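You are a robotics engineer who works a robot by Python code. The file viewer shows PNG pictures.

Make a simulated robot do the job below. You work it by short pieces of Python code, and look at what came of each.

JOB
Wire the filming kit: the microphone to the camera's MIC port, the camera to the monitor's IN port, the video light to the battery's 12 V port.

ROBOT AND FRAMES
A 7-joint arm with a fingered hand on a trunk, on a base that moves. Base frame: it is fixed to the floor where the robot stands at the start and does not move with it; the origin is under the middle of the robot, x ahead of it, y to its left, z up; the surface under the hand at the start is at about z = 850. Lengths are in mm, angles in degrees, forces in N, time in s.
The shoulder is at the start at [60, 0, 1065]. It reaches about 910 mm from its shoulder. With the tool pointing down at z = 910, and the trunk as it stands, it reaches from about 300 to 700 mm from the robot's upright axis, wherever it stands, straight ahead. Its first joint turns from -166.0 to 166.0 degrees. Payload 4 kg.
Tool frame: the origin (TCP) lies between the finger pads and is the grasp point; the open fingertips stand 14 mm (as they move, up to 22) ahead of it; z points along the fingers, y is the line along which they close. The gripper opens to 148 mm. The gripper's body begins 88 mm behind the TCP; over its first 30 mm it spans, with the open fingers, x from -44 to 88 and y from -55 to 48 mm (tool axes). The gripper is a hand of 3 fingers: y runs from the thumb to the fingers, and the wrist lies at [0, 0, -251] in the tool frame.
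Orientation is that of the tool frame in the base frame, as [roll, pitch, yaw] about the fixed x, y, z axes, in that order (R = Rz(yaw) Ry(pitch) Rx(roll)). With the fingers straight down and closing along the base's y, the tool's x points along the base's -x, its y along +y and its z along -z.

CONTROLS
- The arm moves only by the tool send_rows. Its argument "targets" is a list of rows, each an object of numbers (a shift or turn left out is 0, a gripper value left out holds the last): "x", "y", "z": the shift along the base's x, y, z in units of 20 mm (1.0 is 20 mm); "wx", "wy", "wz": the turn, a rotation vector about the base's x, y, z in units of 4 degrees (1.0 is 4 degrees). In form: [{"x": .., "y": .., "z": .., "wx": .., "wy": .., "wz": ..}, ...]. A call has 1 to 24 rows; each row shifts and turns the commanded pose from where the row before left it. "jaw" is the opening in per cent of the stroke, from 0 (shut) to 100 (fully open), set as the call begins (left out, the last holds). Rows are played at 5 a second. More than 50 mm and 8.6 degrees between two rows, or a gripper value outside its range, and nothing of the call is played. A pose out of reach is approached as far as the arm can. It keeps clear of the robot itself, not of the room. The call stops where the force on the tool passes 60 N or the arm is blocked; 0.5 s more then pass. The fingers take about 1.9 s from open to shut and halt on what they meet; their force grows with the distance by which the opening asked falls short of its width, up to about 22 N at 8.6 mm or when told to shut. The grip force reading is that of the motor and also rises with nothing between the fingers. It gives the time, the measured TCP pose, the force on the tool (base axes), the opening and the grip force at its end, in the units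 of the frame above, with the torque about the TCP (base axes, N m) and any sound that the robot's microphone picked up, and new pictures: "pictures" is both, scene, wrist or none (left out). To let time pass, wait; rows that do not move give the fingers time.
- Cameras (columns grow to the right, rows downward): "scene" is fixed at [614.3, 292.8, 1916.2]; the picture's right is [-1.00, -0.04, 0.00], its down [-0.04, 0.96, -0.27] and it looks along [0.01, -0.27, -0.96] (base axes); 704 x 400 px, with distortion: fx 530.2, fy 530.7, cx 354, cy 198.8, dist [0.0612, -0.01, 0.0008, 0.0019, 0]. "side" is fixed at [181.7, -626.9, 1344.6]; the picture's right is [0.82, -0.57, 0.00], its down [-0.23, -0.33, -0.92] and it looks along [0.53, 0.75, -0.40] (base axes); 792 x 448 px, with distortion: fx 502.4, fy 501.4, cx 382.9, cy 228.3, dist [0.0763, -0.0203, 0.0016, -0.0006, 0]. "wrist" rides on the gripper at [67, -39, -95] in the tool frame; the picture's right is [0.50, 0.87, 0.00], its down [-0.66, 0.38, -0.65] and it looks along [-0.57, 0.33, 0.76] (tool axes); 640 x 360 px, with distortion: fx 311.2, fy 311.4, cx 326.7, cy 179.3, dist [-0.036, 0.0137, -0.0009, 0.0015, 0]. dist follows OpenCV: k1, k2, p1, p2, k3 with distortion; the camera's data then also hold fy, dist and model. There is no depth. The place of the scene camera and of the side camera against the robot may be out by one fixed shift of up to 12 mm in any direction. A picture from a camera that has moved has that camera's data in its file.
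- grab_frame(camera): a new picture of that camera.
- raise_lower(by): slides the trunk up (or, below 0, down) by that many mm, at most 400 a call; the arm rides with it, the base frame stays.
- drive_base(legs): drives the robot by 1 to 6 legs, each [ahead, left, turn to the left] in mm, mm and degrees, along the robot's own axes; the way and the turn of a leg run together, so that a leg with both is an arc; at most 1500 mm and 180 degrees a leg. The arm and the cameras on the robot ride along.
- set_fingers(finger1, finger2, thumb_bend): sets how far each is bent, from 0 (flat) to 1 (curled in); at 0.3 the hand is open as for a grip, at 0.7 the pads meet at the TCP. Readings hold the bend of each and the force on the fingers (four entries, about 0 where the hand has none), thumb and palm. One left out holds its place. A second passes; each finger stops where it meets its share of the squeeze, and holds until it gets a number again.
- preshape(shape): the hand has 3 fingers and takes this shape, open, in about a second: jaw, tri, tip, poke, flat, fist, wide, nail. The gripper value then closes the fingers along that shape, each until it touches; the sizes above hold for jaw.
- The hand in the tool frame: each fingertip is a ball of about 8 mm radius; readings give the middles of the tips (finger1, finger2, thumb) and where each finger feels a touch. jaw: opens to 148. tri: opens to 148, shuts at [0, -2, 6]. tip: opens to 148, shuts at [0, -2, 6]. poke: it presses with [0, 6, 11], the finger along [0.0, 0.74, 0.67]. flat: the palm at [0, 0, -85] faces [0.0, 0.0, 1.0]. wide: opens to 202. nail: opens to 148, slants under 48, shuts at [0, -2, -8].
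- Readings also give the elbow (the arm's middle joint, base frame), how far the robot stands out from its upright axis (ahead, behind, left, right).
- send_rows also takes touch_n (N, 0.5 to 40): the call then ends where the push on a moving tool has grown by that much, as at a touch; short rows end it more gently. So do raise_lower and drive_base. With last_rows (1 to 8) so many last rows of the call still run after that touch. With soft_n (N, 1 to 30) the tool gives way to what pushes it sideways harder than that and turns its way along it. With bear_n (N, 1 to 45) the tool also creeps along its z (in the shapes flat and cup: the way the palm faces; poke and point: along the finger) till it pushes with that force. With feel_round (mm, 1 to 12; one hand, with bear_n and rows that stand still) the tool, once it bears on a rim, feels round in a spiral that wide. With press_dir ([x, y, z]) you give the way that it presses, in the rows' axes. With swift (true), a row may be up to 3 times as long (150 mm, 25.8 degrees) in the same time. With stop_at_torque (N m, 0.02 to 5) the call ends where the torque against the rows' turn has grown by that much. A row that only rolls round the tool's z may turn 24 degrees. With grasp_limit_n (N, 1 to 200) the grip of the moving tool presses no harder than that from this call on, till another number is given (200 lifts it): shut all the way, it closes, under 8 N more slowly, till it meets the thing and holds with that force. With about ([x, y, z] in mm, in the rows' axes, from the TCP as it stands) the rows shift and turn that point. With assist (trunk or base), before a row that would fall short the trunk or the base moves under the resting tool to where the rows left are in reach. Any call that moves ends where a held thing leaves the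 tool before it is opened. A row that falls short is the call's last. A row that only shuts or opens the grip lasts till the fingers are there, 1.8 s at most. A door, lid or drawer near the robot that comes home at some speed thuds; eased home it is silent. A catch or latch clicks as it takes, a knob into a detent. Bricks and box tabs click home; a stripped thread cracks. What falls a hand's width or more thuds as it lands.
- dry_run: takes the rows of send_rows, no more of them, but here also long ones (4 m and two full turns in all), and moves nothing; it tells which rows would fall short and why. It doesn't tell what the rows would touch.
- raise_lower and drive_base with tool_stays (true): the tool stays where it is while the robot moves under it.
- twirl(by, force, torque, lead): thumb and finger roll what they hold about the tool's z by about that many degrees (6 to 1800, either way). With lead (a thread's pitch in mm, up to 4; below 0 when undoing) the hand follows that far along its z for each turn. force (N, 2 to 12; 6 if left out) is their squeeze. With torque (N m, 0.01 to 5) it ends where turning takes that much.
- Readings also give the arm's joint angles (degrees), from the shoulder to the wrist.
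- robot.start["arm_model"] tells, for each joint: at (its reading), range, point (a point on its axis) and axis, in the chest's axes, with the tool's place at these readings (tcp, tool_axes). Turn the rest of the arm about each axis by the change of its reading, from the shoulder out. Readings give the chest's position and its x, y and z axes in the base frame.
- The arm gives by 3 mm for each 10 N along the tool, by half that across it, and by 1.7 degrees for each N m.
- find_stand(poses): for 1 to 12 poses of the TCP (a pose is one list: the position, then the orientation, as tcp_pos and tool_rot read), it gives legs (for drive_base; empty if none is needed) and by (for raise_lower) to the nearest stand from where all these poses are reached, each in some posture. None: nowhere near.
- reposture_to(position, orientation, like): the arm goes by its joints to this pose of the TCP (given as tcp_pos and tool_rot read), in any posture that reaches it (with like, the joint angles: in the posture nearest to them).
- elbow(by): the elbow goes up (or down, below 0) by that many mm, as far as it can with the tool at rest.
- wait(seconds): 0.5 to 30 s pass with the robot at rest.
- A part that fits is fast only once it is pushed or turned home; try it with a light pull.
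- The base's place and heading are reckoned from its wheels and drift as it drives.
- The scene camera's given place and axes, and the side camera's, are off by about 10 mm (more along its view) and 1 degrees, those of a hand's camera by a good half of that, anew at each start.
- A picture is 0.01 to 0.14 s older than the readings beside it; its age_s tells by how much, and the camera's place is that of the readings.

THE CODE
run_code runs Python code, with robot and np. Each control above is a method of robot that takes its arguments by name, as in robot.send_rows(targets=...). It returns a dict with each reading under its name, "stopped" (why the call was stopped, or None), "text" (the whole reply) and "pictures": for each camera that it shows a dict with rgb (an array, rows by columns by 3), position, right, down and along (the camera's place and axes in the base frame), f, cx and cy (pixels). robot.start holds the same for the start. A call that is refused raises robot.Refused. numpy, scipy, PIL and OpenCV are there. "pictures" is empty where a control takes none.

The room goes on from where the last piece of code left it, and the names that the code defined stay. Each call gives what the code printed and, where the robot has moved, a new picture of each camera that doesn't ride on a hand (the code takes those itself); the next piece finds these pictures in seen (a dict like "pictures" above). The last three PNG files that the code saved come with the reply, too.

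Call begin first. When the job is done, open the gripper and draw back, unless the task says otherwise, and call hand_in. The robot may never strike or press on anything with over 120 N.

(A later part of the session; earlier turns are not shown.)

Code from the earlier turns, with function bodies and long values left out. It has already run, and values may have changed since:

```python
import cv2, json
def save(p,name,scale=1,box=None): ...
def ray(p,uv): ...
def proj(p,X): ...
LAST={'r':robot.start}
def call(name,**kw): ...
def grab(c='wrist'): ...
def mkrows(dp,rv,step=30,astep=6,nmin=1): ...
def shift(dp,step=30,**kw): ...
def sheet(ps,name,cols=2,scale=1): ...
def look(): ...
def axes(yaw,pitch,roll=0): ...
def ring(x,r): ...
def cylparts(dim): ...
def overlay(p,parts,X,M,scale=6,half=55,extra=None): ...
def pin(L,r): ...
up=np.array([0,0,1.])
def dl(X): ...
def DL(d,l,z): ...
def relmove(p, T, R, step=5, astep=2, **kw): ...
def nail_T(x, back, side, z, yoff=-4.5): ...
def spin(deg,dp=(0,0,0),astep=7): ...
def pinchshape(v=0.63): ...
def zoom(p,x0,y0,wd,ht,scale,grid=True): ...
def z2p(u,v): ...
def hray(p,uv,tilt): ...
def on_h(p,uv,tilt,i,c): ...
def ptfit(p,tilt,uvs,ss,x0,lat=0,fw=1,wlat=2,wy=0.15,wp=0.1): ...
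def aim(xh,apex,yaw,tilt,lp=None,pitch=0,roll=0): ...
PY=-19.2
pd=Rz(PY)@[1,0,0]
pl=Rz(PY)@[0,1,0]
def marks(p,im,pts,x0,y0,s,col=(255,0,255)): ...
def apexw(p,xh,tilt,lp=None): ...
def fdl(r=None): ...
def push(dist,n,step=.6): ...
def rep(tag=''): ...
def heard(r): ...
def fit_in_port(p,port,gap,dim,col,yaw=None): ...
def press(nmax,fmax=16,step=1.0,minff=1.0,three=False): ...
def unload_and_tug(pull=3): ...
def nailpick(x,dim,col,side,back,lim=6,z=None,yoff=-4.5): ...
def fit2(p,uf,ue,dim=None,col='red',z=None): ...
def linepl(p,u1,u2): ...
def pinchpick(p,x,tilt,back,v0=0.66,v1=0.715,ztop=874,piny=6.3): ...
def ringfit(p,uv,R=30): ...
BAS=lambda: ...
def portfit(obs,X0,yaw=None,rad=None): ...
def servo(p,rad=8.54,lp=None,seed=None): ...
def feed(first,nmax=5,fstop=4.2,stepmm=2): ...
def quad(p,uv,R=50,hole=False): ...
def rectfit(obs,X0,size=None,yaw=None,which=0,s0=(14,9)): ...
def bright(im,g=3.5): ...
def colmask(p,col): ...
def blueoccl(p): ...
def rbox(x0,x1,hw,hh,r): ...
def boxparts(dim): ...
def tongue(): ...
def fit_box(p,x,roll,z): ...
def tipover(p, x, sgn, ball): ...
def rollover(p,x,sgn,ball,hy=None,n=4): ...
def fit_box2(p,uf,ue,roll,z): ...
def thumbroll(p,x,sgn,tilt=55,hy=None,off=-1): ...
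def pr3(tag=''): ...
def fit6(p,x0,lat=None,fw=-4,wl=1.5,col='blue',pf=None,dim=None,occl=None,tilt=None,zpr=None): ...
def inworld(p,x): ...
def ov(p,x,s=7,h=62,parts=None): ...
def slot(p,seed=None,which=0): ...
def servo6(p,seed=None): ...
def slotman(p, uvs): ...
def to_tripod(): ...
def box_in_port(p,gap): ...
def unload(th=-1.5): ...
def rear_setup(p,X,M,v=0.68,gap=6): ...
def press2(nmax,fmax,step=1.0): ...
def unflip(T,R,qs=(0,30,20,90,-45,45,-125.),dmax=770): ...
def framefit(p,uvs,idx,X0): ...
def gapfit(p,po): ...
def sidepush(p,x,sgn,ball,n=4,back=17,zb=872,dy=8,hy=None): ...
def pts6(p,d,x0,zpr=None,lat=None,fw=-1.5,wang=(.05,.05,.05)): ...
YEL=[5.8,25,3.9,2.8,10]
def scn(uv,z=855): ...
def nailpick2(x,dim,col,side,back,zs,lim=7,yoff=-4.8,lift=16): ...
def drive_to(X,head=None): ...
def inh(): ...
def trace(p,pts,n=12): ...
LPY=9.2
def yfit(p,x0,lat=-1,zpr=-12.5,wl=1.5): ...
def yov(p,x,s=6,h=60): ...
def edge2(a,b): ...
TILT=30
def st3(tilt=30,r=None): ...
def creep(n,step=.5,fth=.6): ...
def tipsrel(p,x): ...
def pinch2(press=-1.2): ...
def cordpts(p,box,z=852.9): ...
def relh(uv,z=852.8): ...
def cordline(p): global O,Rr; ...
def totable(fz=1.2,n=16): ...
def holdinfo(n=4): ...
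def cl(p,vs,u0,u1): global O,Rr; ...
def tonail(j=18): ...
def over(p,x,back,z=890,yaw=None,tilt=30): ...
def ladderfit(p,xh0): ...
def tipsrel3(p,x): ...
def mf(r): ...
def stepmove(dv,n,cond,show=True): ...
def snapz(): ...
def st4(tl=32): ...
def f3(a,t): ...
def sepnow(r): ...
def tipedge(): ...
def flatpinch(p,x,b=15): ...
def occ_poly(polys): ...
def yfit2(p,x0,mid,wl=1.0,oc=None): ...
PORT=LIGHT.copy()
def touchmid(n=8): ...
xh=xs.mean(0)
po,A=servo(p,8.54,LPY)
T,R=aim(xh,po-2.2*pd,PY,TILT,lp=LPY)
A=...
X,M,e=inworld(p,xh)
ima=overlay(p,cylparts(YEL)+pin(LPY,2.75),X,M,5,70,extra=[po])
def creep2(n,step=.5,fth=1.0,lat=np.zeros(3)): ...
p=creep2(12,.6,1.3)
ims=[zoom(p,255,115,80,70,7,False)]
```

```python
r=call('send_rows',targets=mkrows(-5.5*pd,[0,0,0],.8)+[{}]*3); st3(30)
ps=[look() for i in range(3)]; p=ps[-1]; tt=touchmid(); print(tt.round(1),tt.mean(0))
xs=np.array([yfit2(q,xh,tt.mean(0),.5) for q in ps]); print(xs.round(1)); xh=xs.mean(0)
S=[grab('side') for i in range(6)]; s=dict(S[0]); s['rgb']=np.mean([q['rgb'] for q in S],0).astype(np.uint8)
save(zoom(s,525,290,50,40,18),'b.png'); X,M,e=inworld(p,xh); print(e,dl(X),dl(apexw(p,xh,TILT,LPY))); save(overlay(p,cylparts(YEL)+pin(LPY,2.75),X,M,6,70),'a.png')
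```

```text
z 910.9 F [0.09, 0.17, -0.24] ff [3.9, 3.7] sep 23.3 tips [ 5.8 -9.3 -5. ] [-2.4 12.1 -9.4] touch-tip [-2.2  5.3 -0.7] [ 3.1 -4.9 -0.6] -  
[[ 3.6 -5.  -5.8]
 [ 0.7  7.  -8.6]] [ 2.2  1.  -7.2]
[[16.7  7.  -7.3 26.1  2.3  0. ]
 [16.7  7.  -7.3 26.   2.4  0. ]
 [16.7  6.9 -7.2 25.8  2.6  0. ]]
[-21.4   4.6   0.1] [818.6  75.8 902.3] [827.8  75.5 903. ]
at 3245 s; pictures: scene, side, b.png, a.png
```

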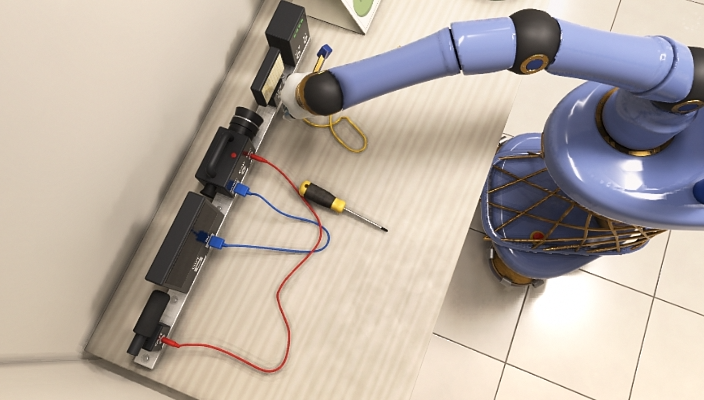

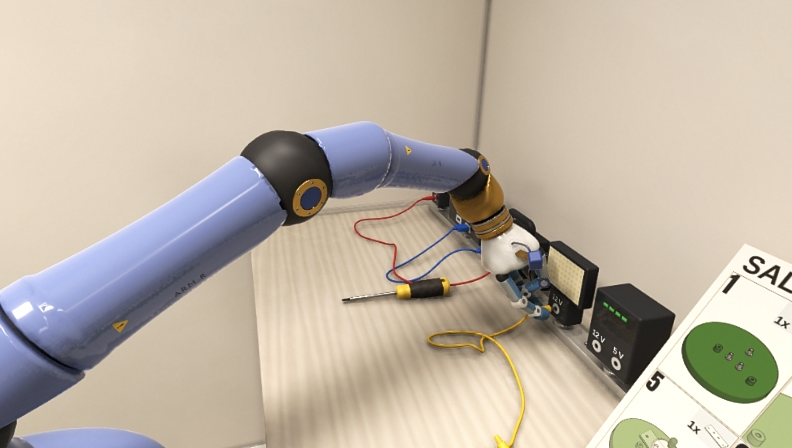

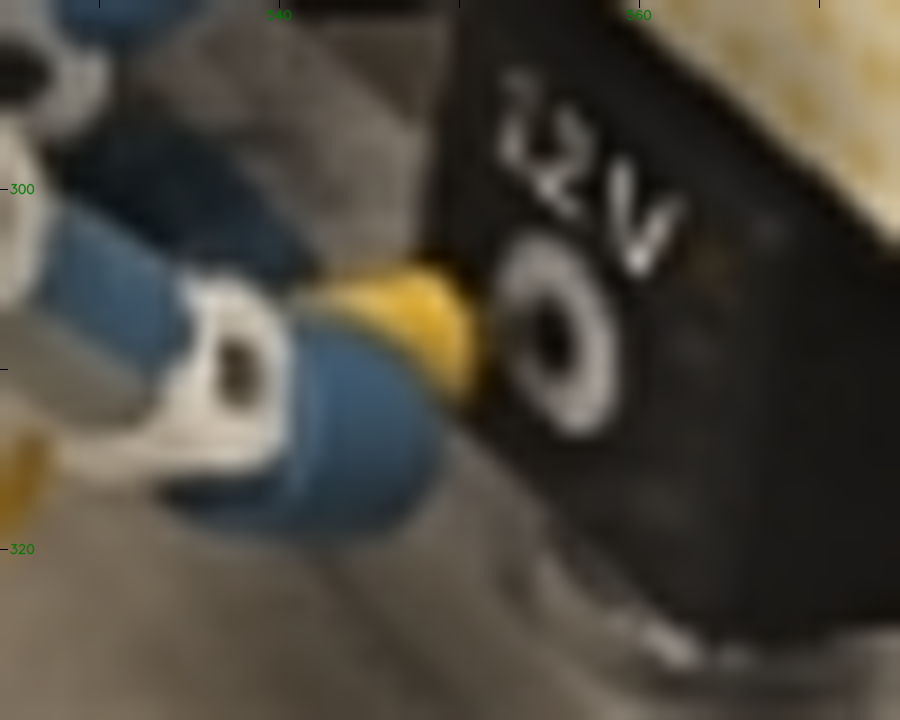

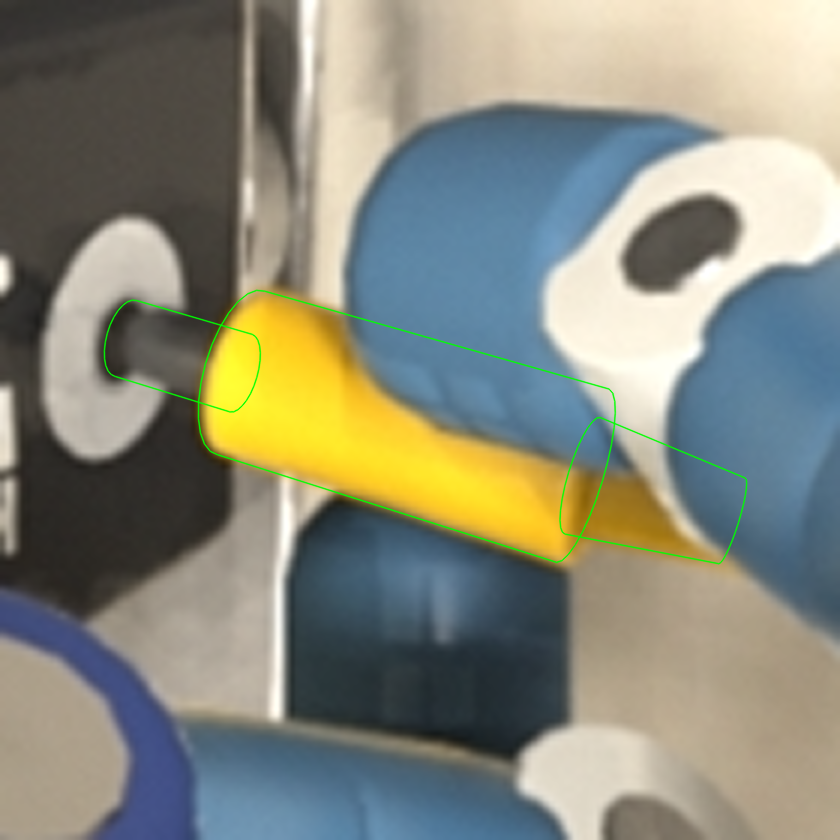

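```python
hole_uv=proj(p,A*0+po)[0]
c=proj(p,np.vstack(cylparts(YEL)+pin(LPY,2.75))@M.T+X); cc=((c.min(0)+c.max(0))/2).astype(int)-70
ring_uv=cc+(np.array([113,339])+.5)/6-.5; print(ring_uv,hole_uv)
o,dv=ray(p,ring_uv); Ap=apexw(p,xh,TILT,LPY)
for dd in (829.5,830.5,831.5,832.5,833.5):
    Q=o+dv*((dd-o@pd)/(dv@pd)); Q=o+dv*((DL(dd,0,0)-o)@pd/(dv@pd))
    print(dd,dl(Q),'port-apex',((Q-Ap)@BAS()).round(1),'side diff',(proj(s,Q)[0]-proj(s,X)[0]).round(2))
# side overlay with the ring as the anchor
ims=[]
for dd in (829.5,831.5,833):
    Q=o+dv*((DL(dd,0,0)-o)@pd/(dv@pd)); off=np.array([555.2,308.2])-proj(s,Q)[0]; im=zoom(s,535,296,30,24,16,False)
    for pt in cylparts(YEL)[:1]+pin(LPY,2.75):
        u=(proj(s,pt@M.T+X)+off-[535,296]+.5)*16-.5; cv2.polylines(im,[np.round(cv2.convexHull(u.astype(np.float32))).astype(np.int32)],True,(0,255,0),1,cv2.LINE_AA)
    u=(proj(s,ring(0,8.8)@axes(PY,0).T+Q)+off-[535,296]+.5)*16-.5; cv2.polylines(im,[np.round(u).astype(np.int32)],True,(255,0,255),1,cv2.LINE_AA)
    ims.append(im)
sheet(ims,'a.png',3)
```

```text
[276.4 145.1] [276.8 147.1]
829.5 [829.1  76.  902.6] port-apex [ 1.3  0.6 -0.4] side diff [ 5.8 -1.1]
830.5 [830.1  76.7 901.3] port-apex [ 2.3  1.2 -1.8] side diff [ 6.  -0.7]
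831.5 [831.1  77.4 899.9] port-apex [ 3.3  1.9 -3.1] side diff [ 6.2 -0.3]
832.5 [832.1  78.1 898.6] port-apex [ 4.3  2.6 -4.5] side diff [6.4 0.1]
833.5 [833.1  78.7 897.2] port-apex [ 5.3  3.3 -5.8] side diff [6.6 0.5]
at 3245 s; pictures: a.png
```

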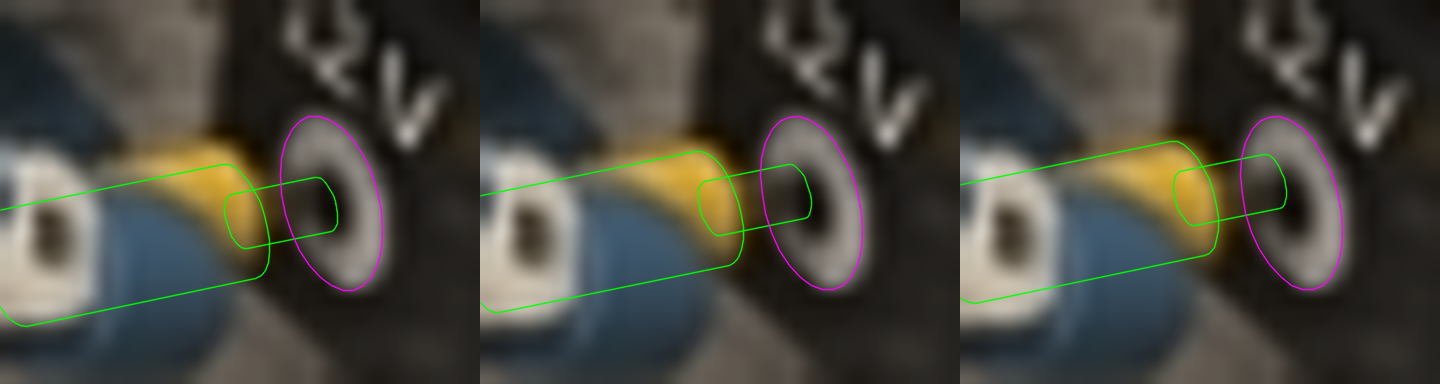

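```python
Q=o+dv*((DL(832,0,0)-o)@pd/(dv@pd)); print(dl(Q))
T,R=aim(xh,Q-3.5*pd,PY,TILT,lp=LPY); r=relmove(p,T,R,step=1.5,astep=1.2); r=call('wait',seconds=.6); p=look(); print('Q-apex',((Q-apexw(p,xh,TILT,LPY))@BAS()).round(1))
def creep2(n,step=.5,fth=1.0,lat=np.zeros(3)):
    for i in range(n):
        r=call('send_rows',targets=mkrows(step*pd+lat,[0,0,0],.7)+[{}]*3); heard(r)
        F=mf(r)@BAS(); ff=np.array(r['finger forces']); ims.append(zoom(grab(),255,115,80,70,4.4,False))
        print(i,'tcp',((np.array(r['tcp_pos'])-PORT)@BAS()).round(1),'F',F.round(1),'ff',ff[:2],r['bend'][:2])
        if F[0]<-fth or r['stopped'] or min(ff[:2])<1.5: break
    return look()
ims=[]; p=creep2(11,.7,1.1); sheet(ims,'a.png',4)
```

```text
[831.6  77.7 899.2]
Q-apex [ 3.1  0.9 -0.7]
0 tcp [-29.3   2.3   8.6] F [-0.2 -0.  -0. ] ff [3.8 3.8] [0.7, 0.66]
1 tcp [-27.8   2.1   6.7] F [ 0.  -0.2 -0.4] ff [3.7 3.8] [0.7, 0.66]
2 tcp [-27.8   2.1   6.7] F [0.  0.  0.3] ff [3.8 3.9] [0.7, 0.66]
3 tcp [-27.7   0.9   8.6] F [-0.2 -0.1 -0.1] ff [3.8 3.8] [0.7, 0.66]
4 tcp [-26.5   2.5   7.7] F [ 0.2 -0.2 -0.4] ff [3.9 4. ] [0.7, 0.66]
5 tcp [-27.6   2.8   8.5] F [-0.4 -0.3  0.3] ff [3.9 3.8] [0.7, 0.66]
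6 tcp [-25.    2.8   8.2] F [-1.1 -0.  -0.1] ff [4.  3.9] [0.7, 0.66]
at 3255 s; pictures: scene, side, a.png
```

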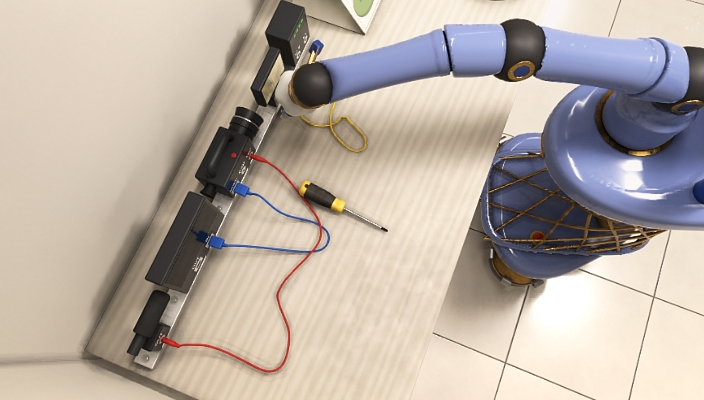

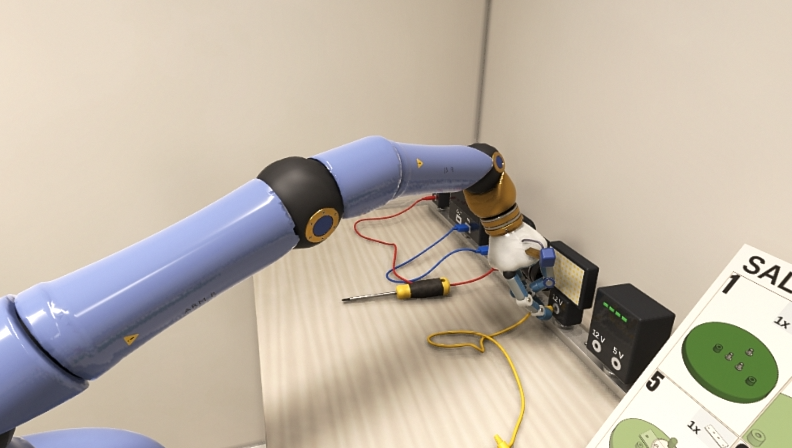

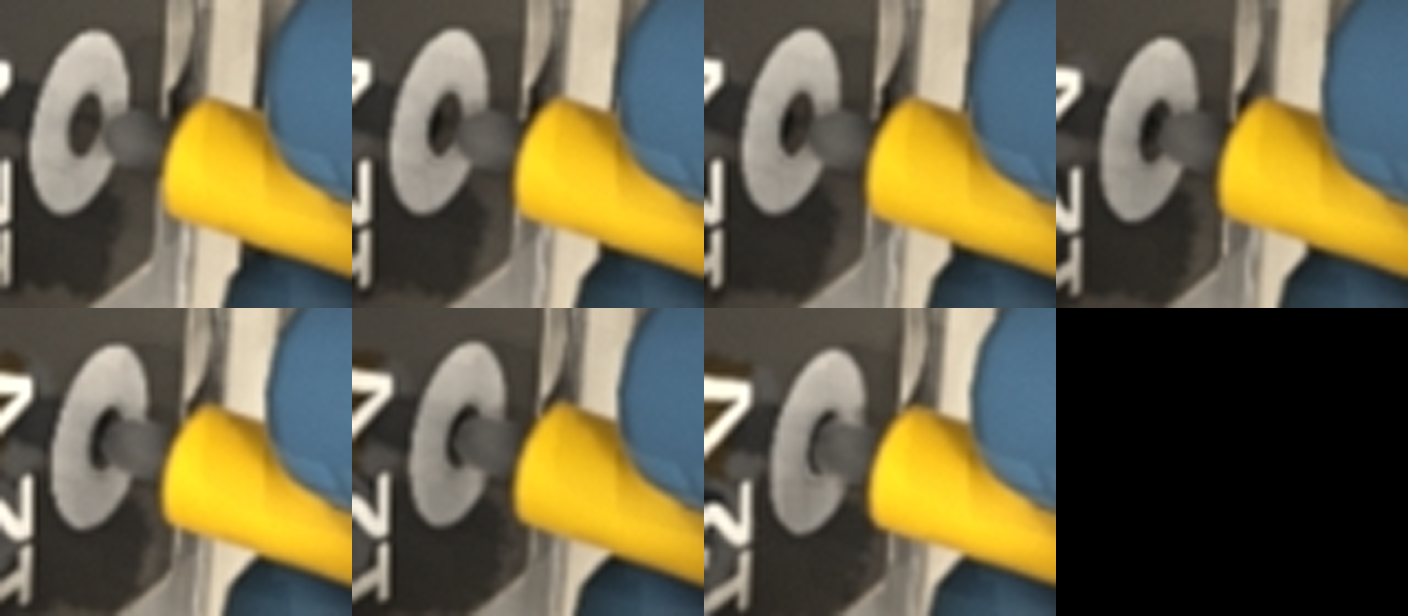

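```python
ims=[zoom(p,255,115,80,70,6,False)]
for i in range(5):
    r=call('send_rows',targets=mkrows(.6*pd,[0,0,0],.7)+[{}]*3); heard(r); F=mf(r)@BAS(); print(i,((np.array(r['tcp_pos'])-PORT)@BAS()).round(1),'F',F.round(1),'thumb',r['finger forces'][4],end=' '); st3(30)
    ims.append(zoom(grab(),255,115,80,70,6,False))
    if F[0]<-2.6: break
sheet(ims,'a.png',3)
```

```text
0 [-25.    2.8   8.2] F [-1.4 -0.4 -0.1] thumb 0.1 z 908.2 F [-1.43, 0.06, -0.13] ff [4.0, 3.9] sep 23.3 tips [ 5.8 -9.3 -5. ] [-2.4 12.1 -9.4] touch-tip [-2.   5.3 -1.3] [ 2.7 -5.8 -0.3] -  
1 [-25.    2.8   8.2] F [-1.  -0.1  0.2] thumb 0.0 z 908.2 F [-0.94, 0.25, 0.17] ff [3.9, 4.0] sep 23.3 tips [ 5.8 -9.3 -5. ] [-2.4 12.1 -9.4] touch-tip [-2.6  5.  -1.6] [ 3.6 -5.   0.2] -  
2 [-25.4   2.3  10.3] F [-1.9 -0.4  0.1] thumb 0.0 z 910.3 F [-1.95, 0.26, 0.12] ff [4.0, 3.8] sep 23.8 tips [ 5.7 -9.8 -4.7] [-2.4 12.1 -9.4] touch-tip [-2.6  5.  -1.9] [ 3.  -4.5  0.9] -  
3 [-23.5   2.9  10.2] F [-2.  -0.5  0. ] thumb 0.0 z 910.2 F [-2.08, 0.21, 0.0] ff [3.9, 3.8] sep 23.8 tips [ 5.7 -9.8 -4.7] [-2.4 12.1 -9.4] touch-tip [-1.8  4.7 -1.9] [ 2.4 -6.   0.6] -  
4 [-23.1   3.3  10. ] F [-2.5 -0.4  0.2] thumb 0.1 z 910.0 F [-2.45, 0.45, 0.17] ff [4.1, 3.6] sep 24.3 tips [  5.5 -10.3  -4.6] [-2.4 12.1 -9.4] touch-tip [-2.3  5.5 -0.5] [ 2.5 -6.1  0.2] -
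at 3260 s; pictures: scene, side, a.png
```

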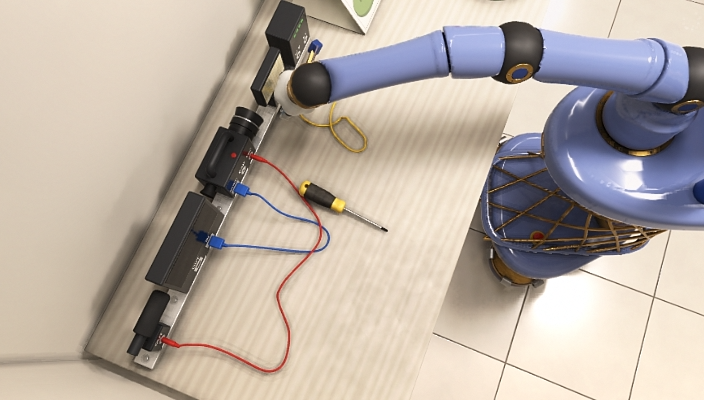

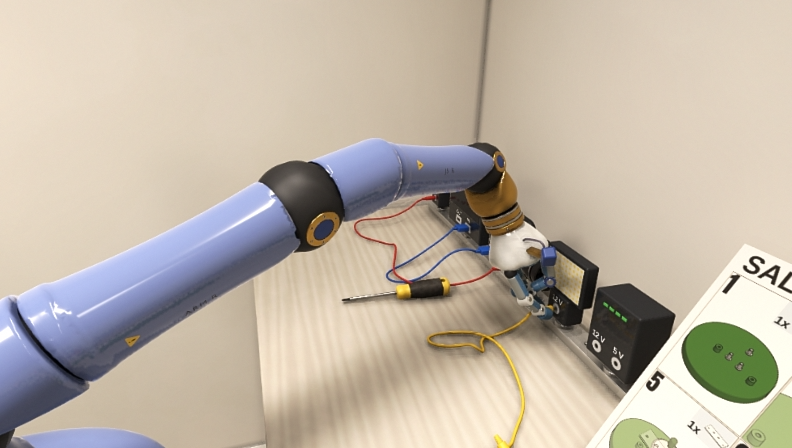

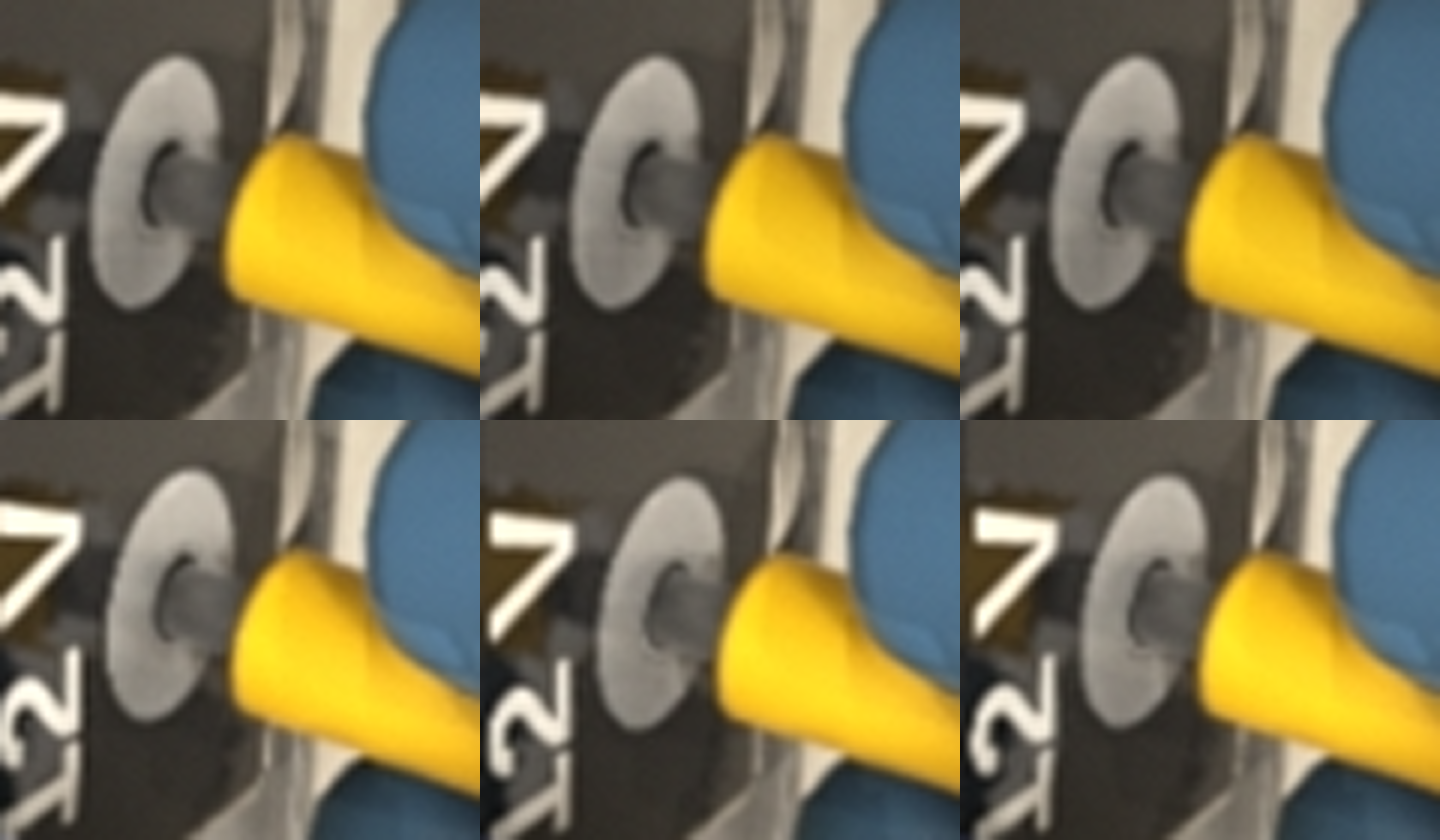

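```python
ims=[]
for i in range(6):
    F=mf(LAST['r'])@BAS(); c_=np.clip(F[1]*.2,-.3,.3)*pl*(abs(F[1])>.6)+np.clip(F[2]*.2,-.3,.3)*up*(abs(F[2])>.6)
    r=call('send_rows',targets=mkrows(.7*pd+c_,[0,0,0],.8)+[{}]*3); heard(r); F=mf(r)@BAS(); print(i,((np.array(r['tcp_pos'])-PORT)@BAS()).round(1),'F',F.round(1),'thumb',r['finger forces'][4],end=' '); st3(30)
    ims.append(zoom(grab(),255,105,100,88,4.8,False))
    if F[0]<-4.3 or r['finger forces'][4]>.8 or min(r['finger forces'][:2])<2.5: break
sheet(ims,'a.png',3); save(look(),'b.png',1.5)
```

```text
0 [-22.5   3.4   7.9] F [-3.1 -0.1 -0. ] thumb 0.0 z 907.9 F [-3.01, 0.92, -0.02] ff [3.9, 3.7] sep 24.3 tips [  5.5 -10.3  -4.6] [ -4.   11.3 -10.4] touch-tip [-2.6  6.  -2.1] [ 3.4 -5.1  0.8] -  
1 [-23.3   2.7   7.3] F [-3.1  0.3  0.1] thumb 0.0 z 907.3 F [-2.83, 1.34, 0.11] ff [4.0, 3.8] sep 24.6 tips [  5.5 -10.3  -4.6] [ -3.8  11.7 -10.3] touch-tip [-2.9  6.  -2.5] [ 3.5 -5.6  0.1] -  
2 [-23.3   2.7   7.3] F [-2.5 -0.2  0.2] thumb 0.0 z 907.3 F [-2.42, 0.63, 0.25] ff [4.0, 3.8] sep 24.6 tips [  5.5 -10.3  -4.6] [ -3.8  11.7 -10.3] touch-tip [-2.5  5.9 -3.5] [ 3.2 -5.9  1.3] -  
3 [-20.7   2.1   9.3] F [-4.1 -0.1 -0.3] thumb 0.0 z 909.3 F [-3.9, 1.27, -0.3] ff [4.1, 3.9] sep 24.6 tips [  5.5 -10.3  -4.6] [ -3.8  11.7 -10.3] touch-tip [-2.4  4.3 -2.9] [ 2.5 -6.1  0.4] -  
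4 [-19.8   2.    9.2] F [-4.3 -0.3  0.1] thumb 0.0 z 909.2 F [-4.17, 1.14, 0.08] ff [4.0, 4.0] sep 24.3 tips [  5.5 -10.3  -4.6] [ -5.3  10.7 -10.2] touch-tip [-2.6  5.4 -3. ] [ 3.5 -6.4  0.4] -
at 3265 s; pictures: scene, side, a.png, b.png
```

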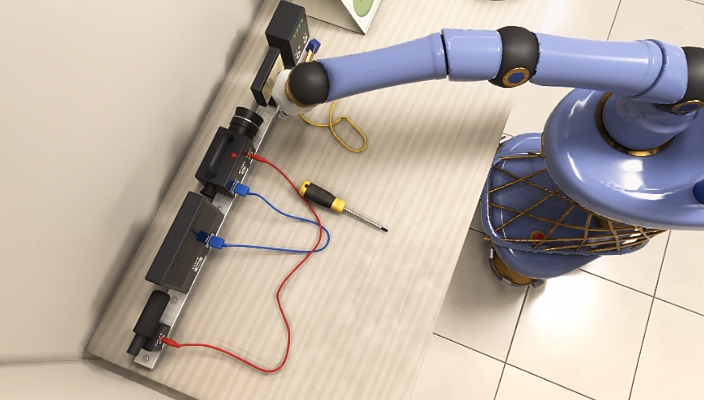

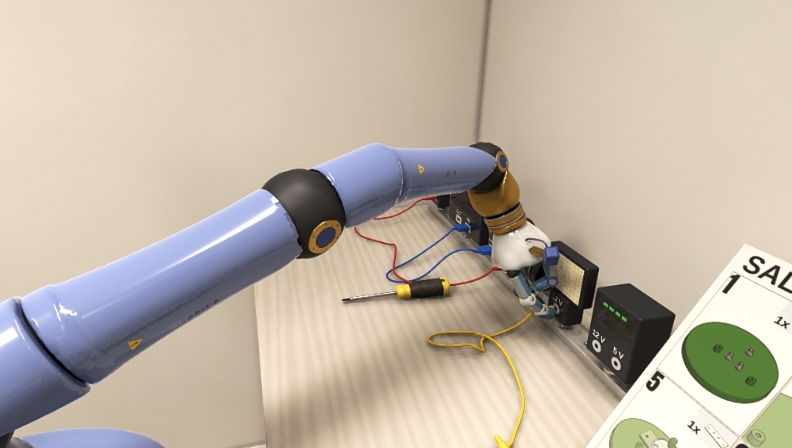

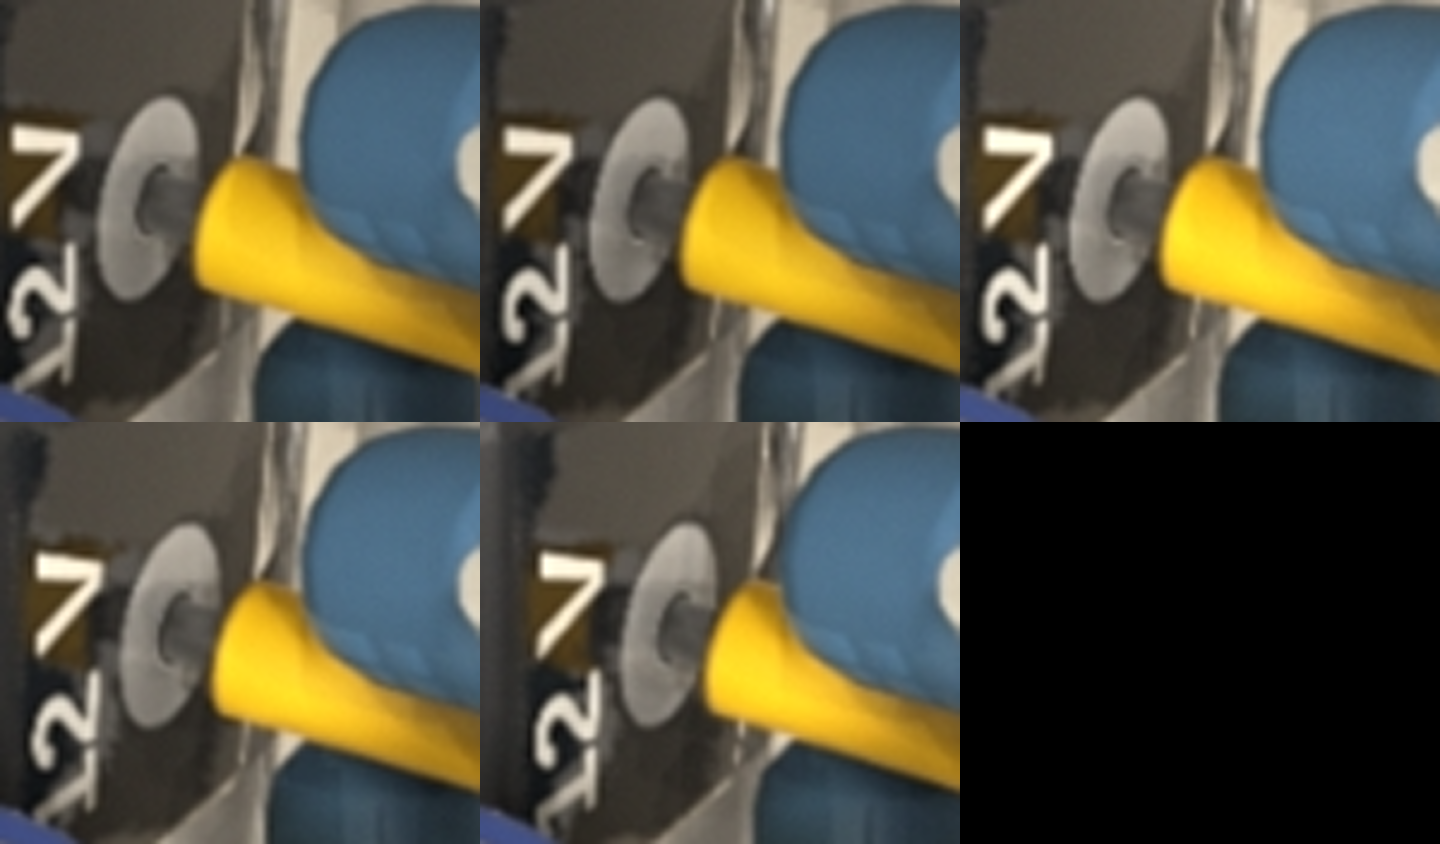

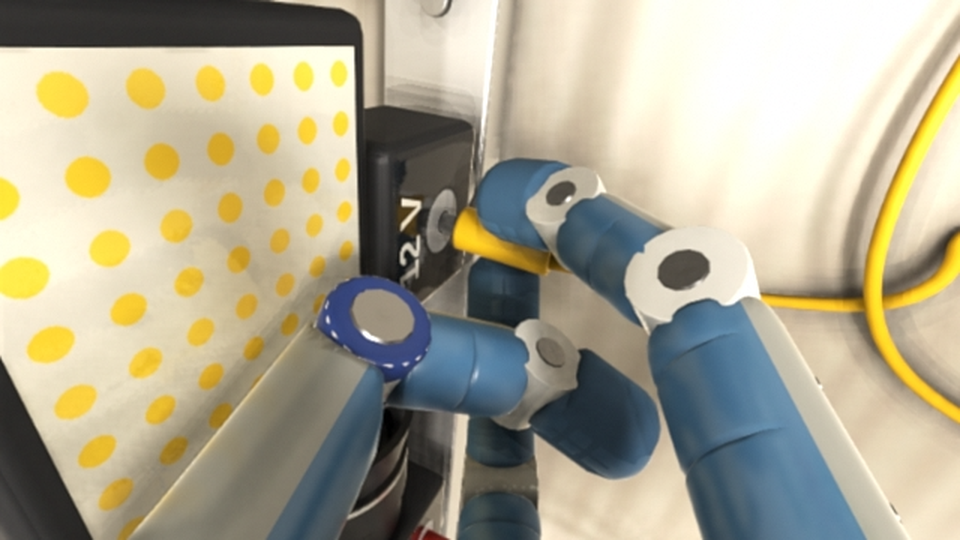

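```python
ps=[look() for i in range(4)]; p=ps[-1]; pa=dict(p); pa['rgb']=np.mean([q['rgb'] for q in ps],0).astype(np.uint8)
tt=touchmid(4); print(tt.round(1),mf(LAST['r'])@BAS()); OCC=occ_poly([[(368,177),(368,230),(400,230),(400,100),(352,100),(352,140),(368,166)]])
x2=yfit2(pa,xh+[-3,-1,0,0,0,0],tt.mean(0),.5); X,M,e=inworld(pa,x2); print(x2,dl(X),e,dl(X+LPY*M[:,0]))
save(overlay(pa,cylparts(YEL)+pin(LPY,2.75),X,M,7,62),'a.png'); save(zoom(pa,275,120,50,55,16),'b.png')
```

```text
[[ 2.9 -5.2 -7.4]
 [-1.4  4.6 -9.7]] [-4.  -0.5  0.5]
[13.2  5.6 -9.4 28.2 -0.3  0. ] [823.8  78.  899.3] [-16.8  -2.9   0.1] [833.   78.4 898.8]
at 3266 s; pictures: scene, side, a.png, b.png
```

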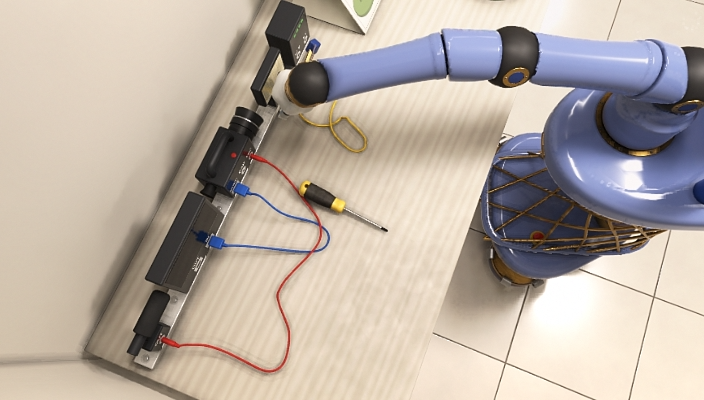

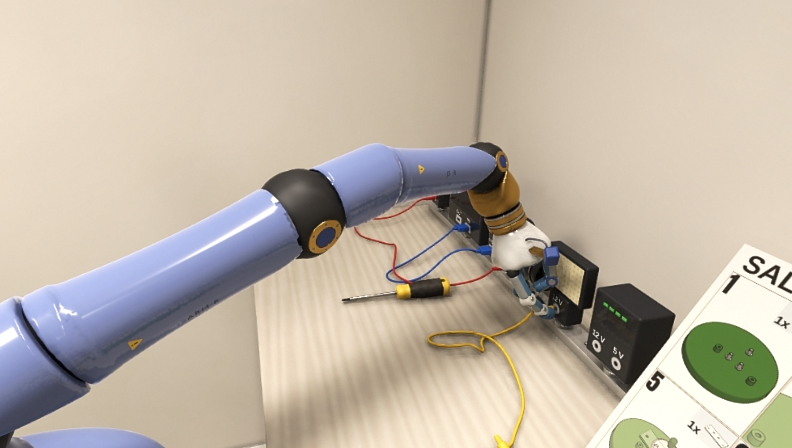

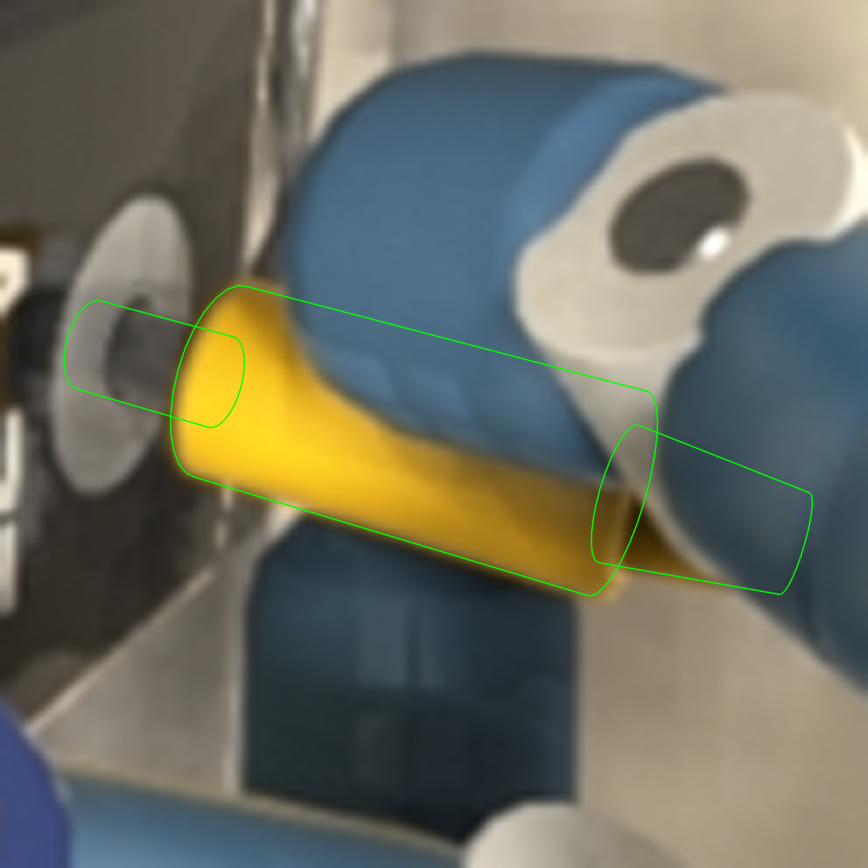

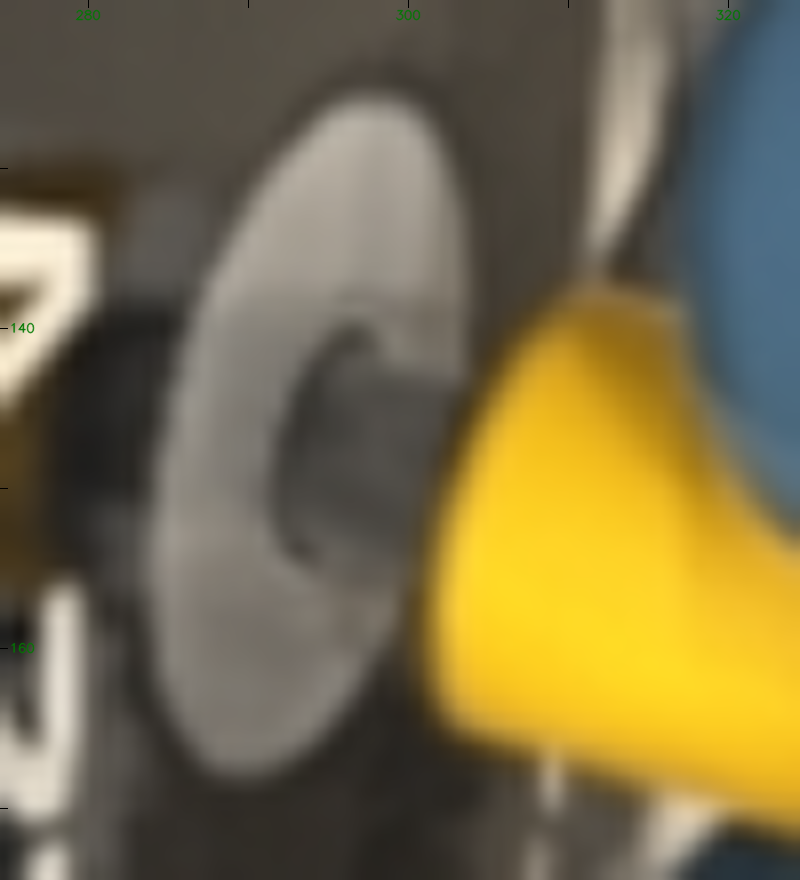

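```python
def gappx(q):
    c=q['rgb'].astype(float); y=((c[...,0]+c[...,1])/2-c[...,2]); g=c.mean(2)
    rows=range(146,160); e1=[];e2=[]
    for v in rows:
        yy=y[v,275:330]; i=np.argmax(yy>70); e2.append(275+i-1+(70-yy[i-1])/(yy[i]-yy[i-1]))
        gg=g[v,int(e2[-1])-24:int(e2[-1])-6]; dg=np.diff(gg); i=np.argmax(dg); w_=np.clip(dg[max(i-2,0):i+3],0,None); e1.append(int(e2[-1])-24+.5+(w_*np.arange(max(i-2,0),max(i-2,0)+len(w_))).sum()/w_.sum())
    return round(float(np.median(e2)),1),round(float(np.median(np.array(e2)-np.array(e1))),1)
print(gappx(p),LAST['r']['finger forces']); ims=[]
for i in range(3):
    r=call('send_rows',targets=mkrows(.7*pd,[0,0,0],.8)+[{}]*3); heard(r); F=mf(r)@BAS(); q=grab(); print(i,gappx(q),'F',F.round(1),'thumb',r['finger forces'][4:],end=' '); st3(30)
    ims.append(zoom(q,265,105,100,88,4.8,False))
    if F[0]<-6 or r['finger forces'][4]>.8 or min(r['finger forces'][:2])<2.5: break
sheet(ims,'a.png',3)
```

```text
(301.8, 18.6) [4.0, 3.9, 0.1, 0.0, 0.0, 0.1]
0 (301.8, 18.7) F [-4.1 -0.1  0.2] thumb [0.0, 0.0] z 909.2 F [-3.87, 1.26, 0.15] ff [3.9, 3.9] sep 24.3 tips [  5.5 -10.3  -4.6] [ -5.3  10.7 -10.2] touch-tip [-2.1  5.8 -3.2] [ 3.9 -5.9 -0.2] -  
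1 (304.3, 18.8) F [-4.6 -0.3 -0.1] thumb [0.1, 0.0] z 908.1 F [-4.42, 1.2, -0.07] ff [3.9, 3.7] sep 24.3 tips [  5.5 -10.3  -4.6] [ -5.3  10.7 -10.2] touch-tip [-1.8  5.8 -3.1] [ 4.7 -6.5  0.1] -  
2 (304.1, 18.5) F [-4.7 -0.1  0.1] thumb [0.0, 0.1] z 908.1 F [-4.42, 1.47, 0.12] ff [4.0, 3.7] sep 24.3 tips [  5.5 -10.3  -4.6] [ -5.3  10.7 -10.2] touch-tip [-2.2  5.4 -2.9] [ 3.8 -6.1 -0.2] -
at 3269 s; pictures: scene, side, a.png
```

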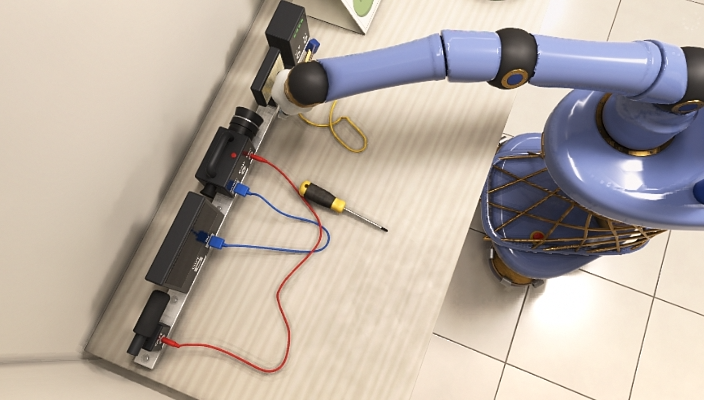

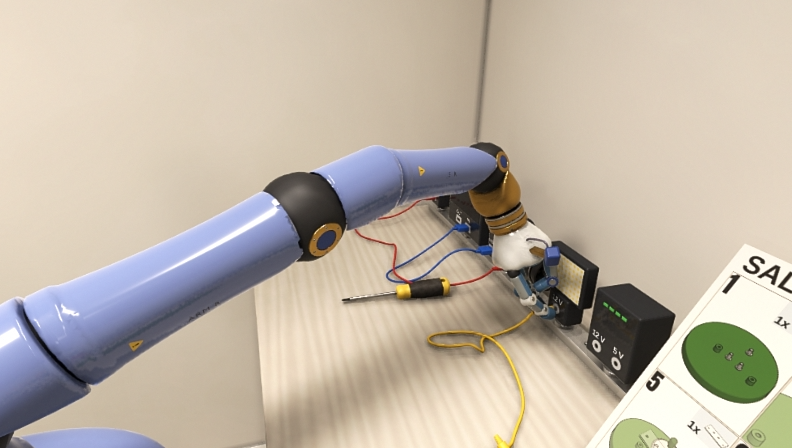

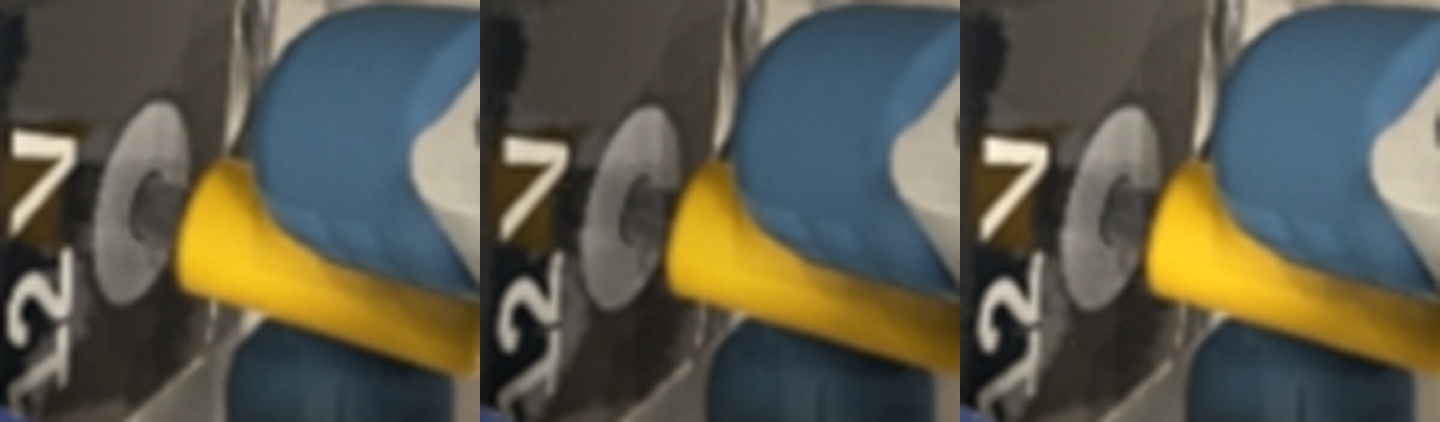

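```python
ims=[]
for i in range(12):
    r=call('send_rows',targets=mkrows(-.7*pd,[0,0,0],.8)+[{}]*3); F=mf(r)@BAS(); q=grab(); g=gappx(q); print(i,g,'F',F.round(1),r['finger forces'][:2])
    ims.append(zoom(q,265,105,100,88,3.5,False))
    if F[0]>1.0 or g[1]>21: break
sheet(ims,'a.png',4)
```

```text
0 (304.2, 18.6) F [-4.1 -0.5  0.1] [3.9, 3.7]
1 (302.6, 18.5) F [-2.5  0.1  0.4] [3.7, 3.7]
2 (302.5, 18.6) F [-2.5 -0.2 -0. ] [3.7, 3.8]
3 (300.0, 18.4) F [-1.3  0.4  0.1] [3.7, 3.9]
4 (298.5, 18.3) F [ 0.3  0.  -0.3] [3.6, 3.8]
5 (296.7, 18.3) F [1.1 0.4 0. ] [3.4, 4.1]
at 3275 s; pictures: scene, side, a.png
```

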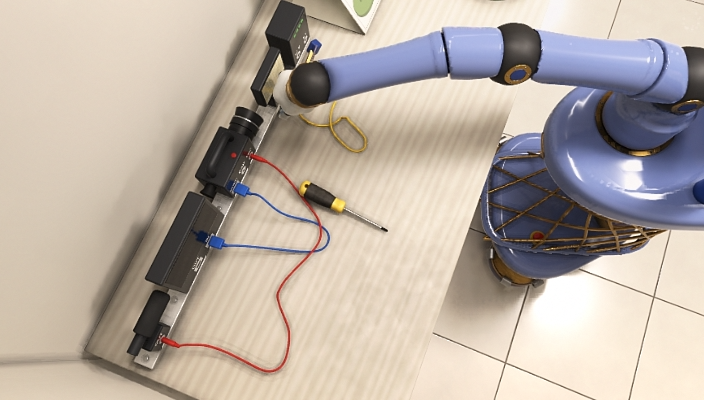

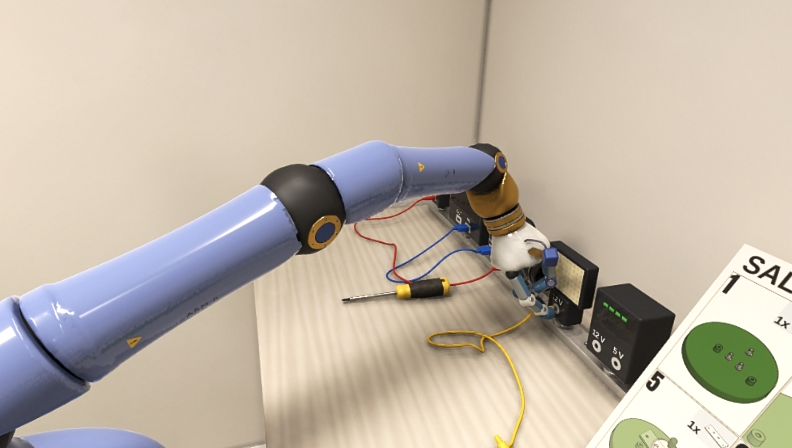

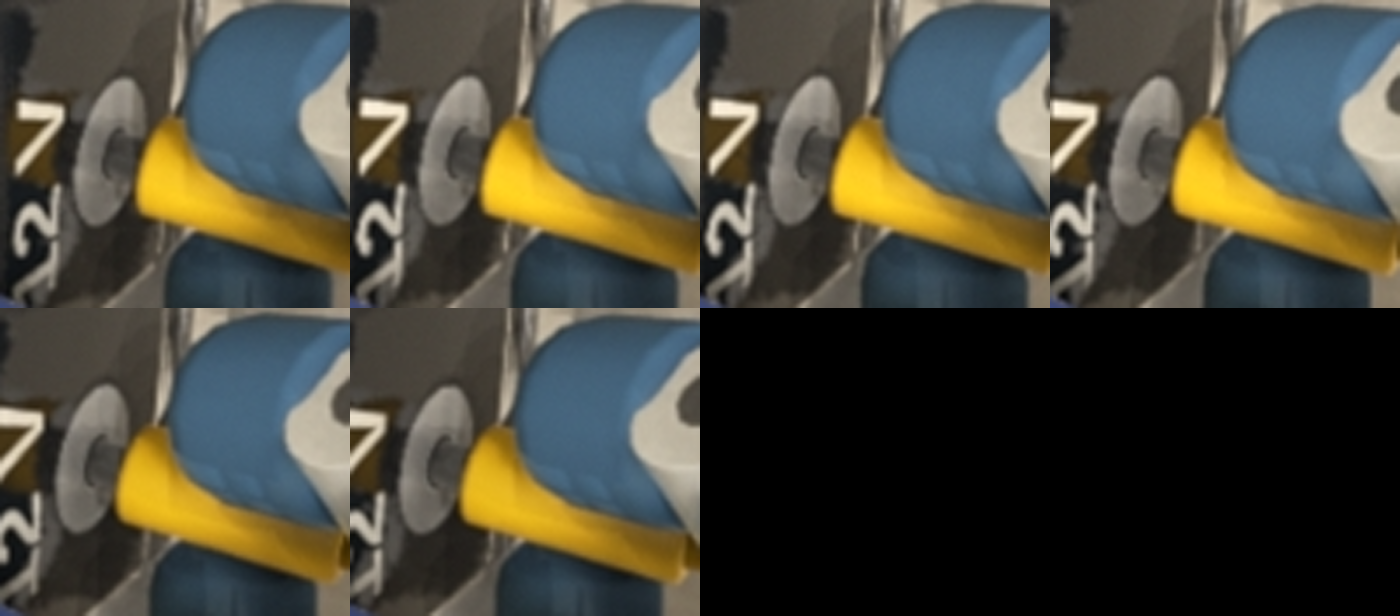

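```python
ims=[]
def stp(dv,lab=''):
    r=call('send_rows',targets=mkrows(dv,[0,0,0],.8)+[{}]*3); F=mf(r)@BAS(); q=grab(); g=gappx(q); print(lab,g,'F',F.round(1),r['finger forces'][:2],r.get('heard','')); return F,q
for i in range(7):
    F,q=stp(.7*pd,'in')
    if F[0]<-2.6: break
for dz in (-.7,-.7,.7,.7,.7,.7,-.7,-.7):
    F,q=stp([0,0,dz],f'z{dz}'); ims.append(zoom(q,265,105,100,88,3.5,False))
sheet(ims,'a.png',4)
```

```text
in (298.0, 18.3) F [-0.5  0.   0.1] [3.6, 4.0] 
in (298.1, 18.4) F [-0.6  0.3  0.2] [3.6, 3.8] 
in (300.8, 17.4) F [-2.3 -0.3 -0.1] [3.7, 3.6] 
in (301.8, 17.6) F [-3.1 -0.4  0.3] [3.7, 3.8] 
z-0.7 (301.8, 18.9) F [-3.1 -0.7  0.5] [4.3, 3.4] 
z-0.7 (302.1, 18.9) F [-3.4 -0.9 -0. ] [4.2, 3.1] 
z0.7 (301.9, 19.1) F [-2.6  0.  -0. ] [4.6, 4.1] 
z0.7 (302.0, 18.8) F [-2.2  1.2 -0.5] [3.8, 4.4] 
z0.7 (302.2, 17.5) F [-2.   0.7 -0.9] [3.5, 4.5] 
z0.7 (303.0, 17.2) F [-2.1  0.4 -0.6] [3.8, 4.1] 
z-0.7 (302.7, 17.3) F [-2.5  1.2 -0. ] [3.6, 4.6] 
z-0.7 (301.9, 18.0) F [-2.2  1.   0. ] [3.9, 4.5]
at 3287 s; pictures: scene, side, a.png
```

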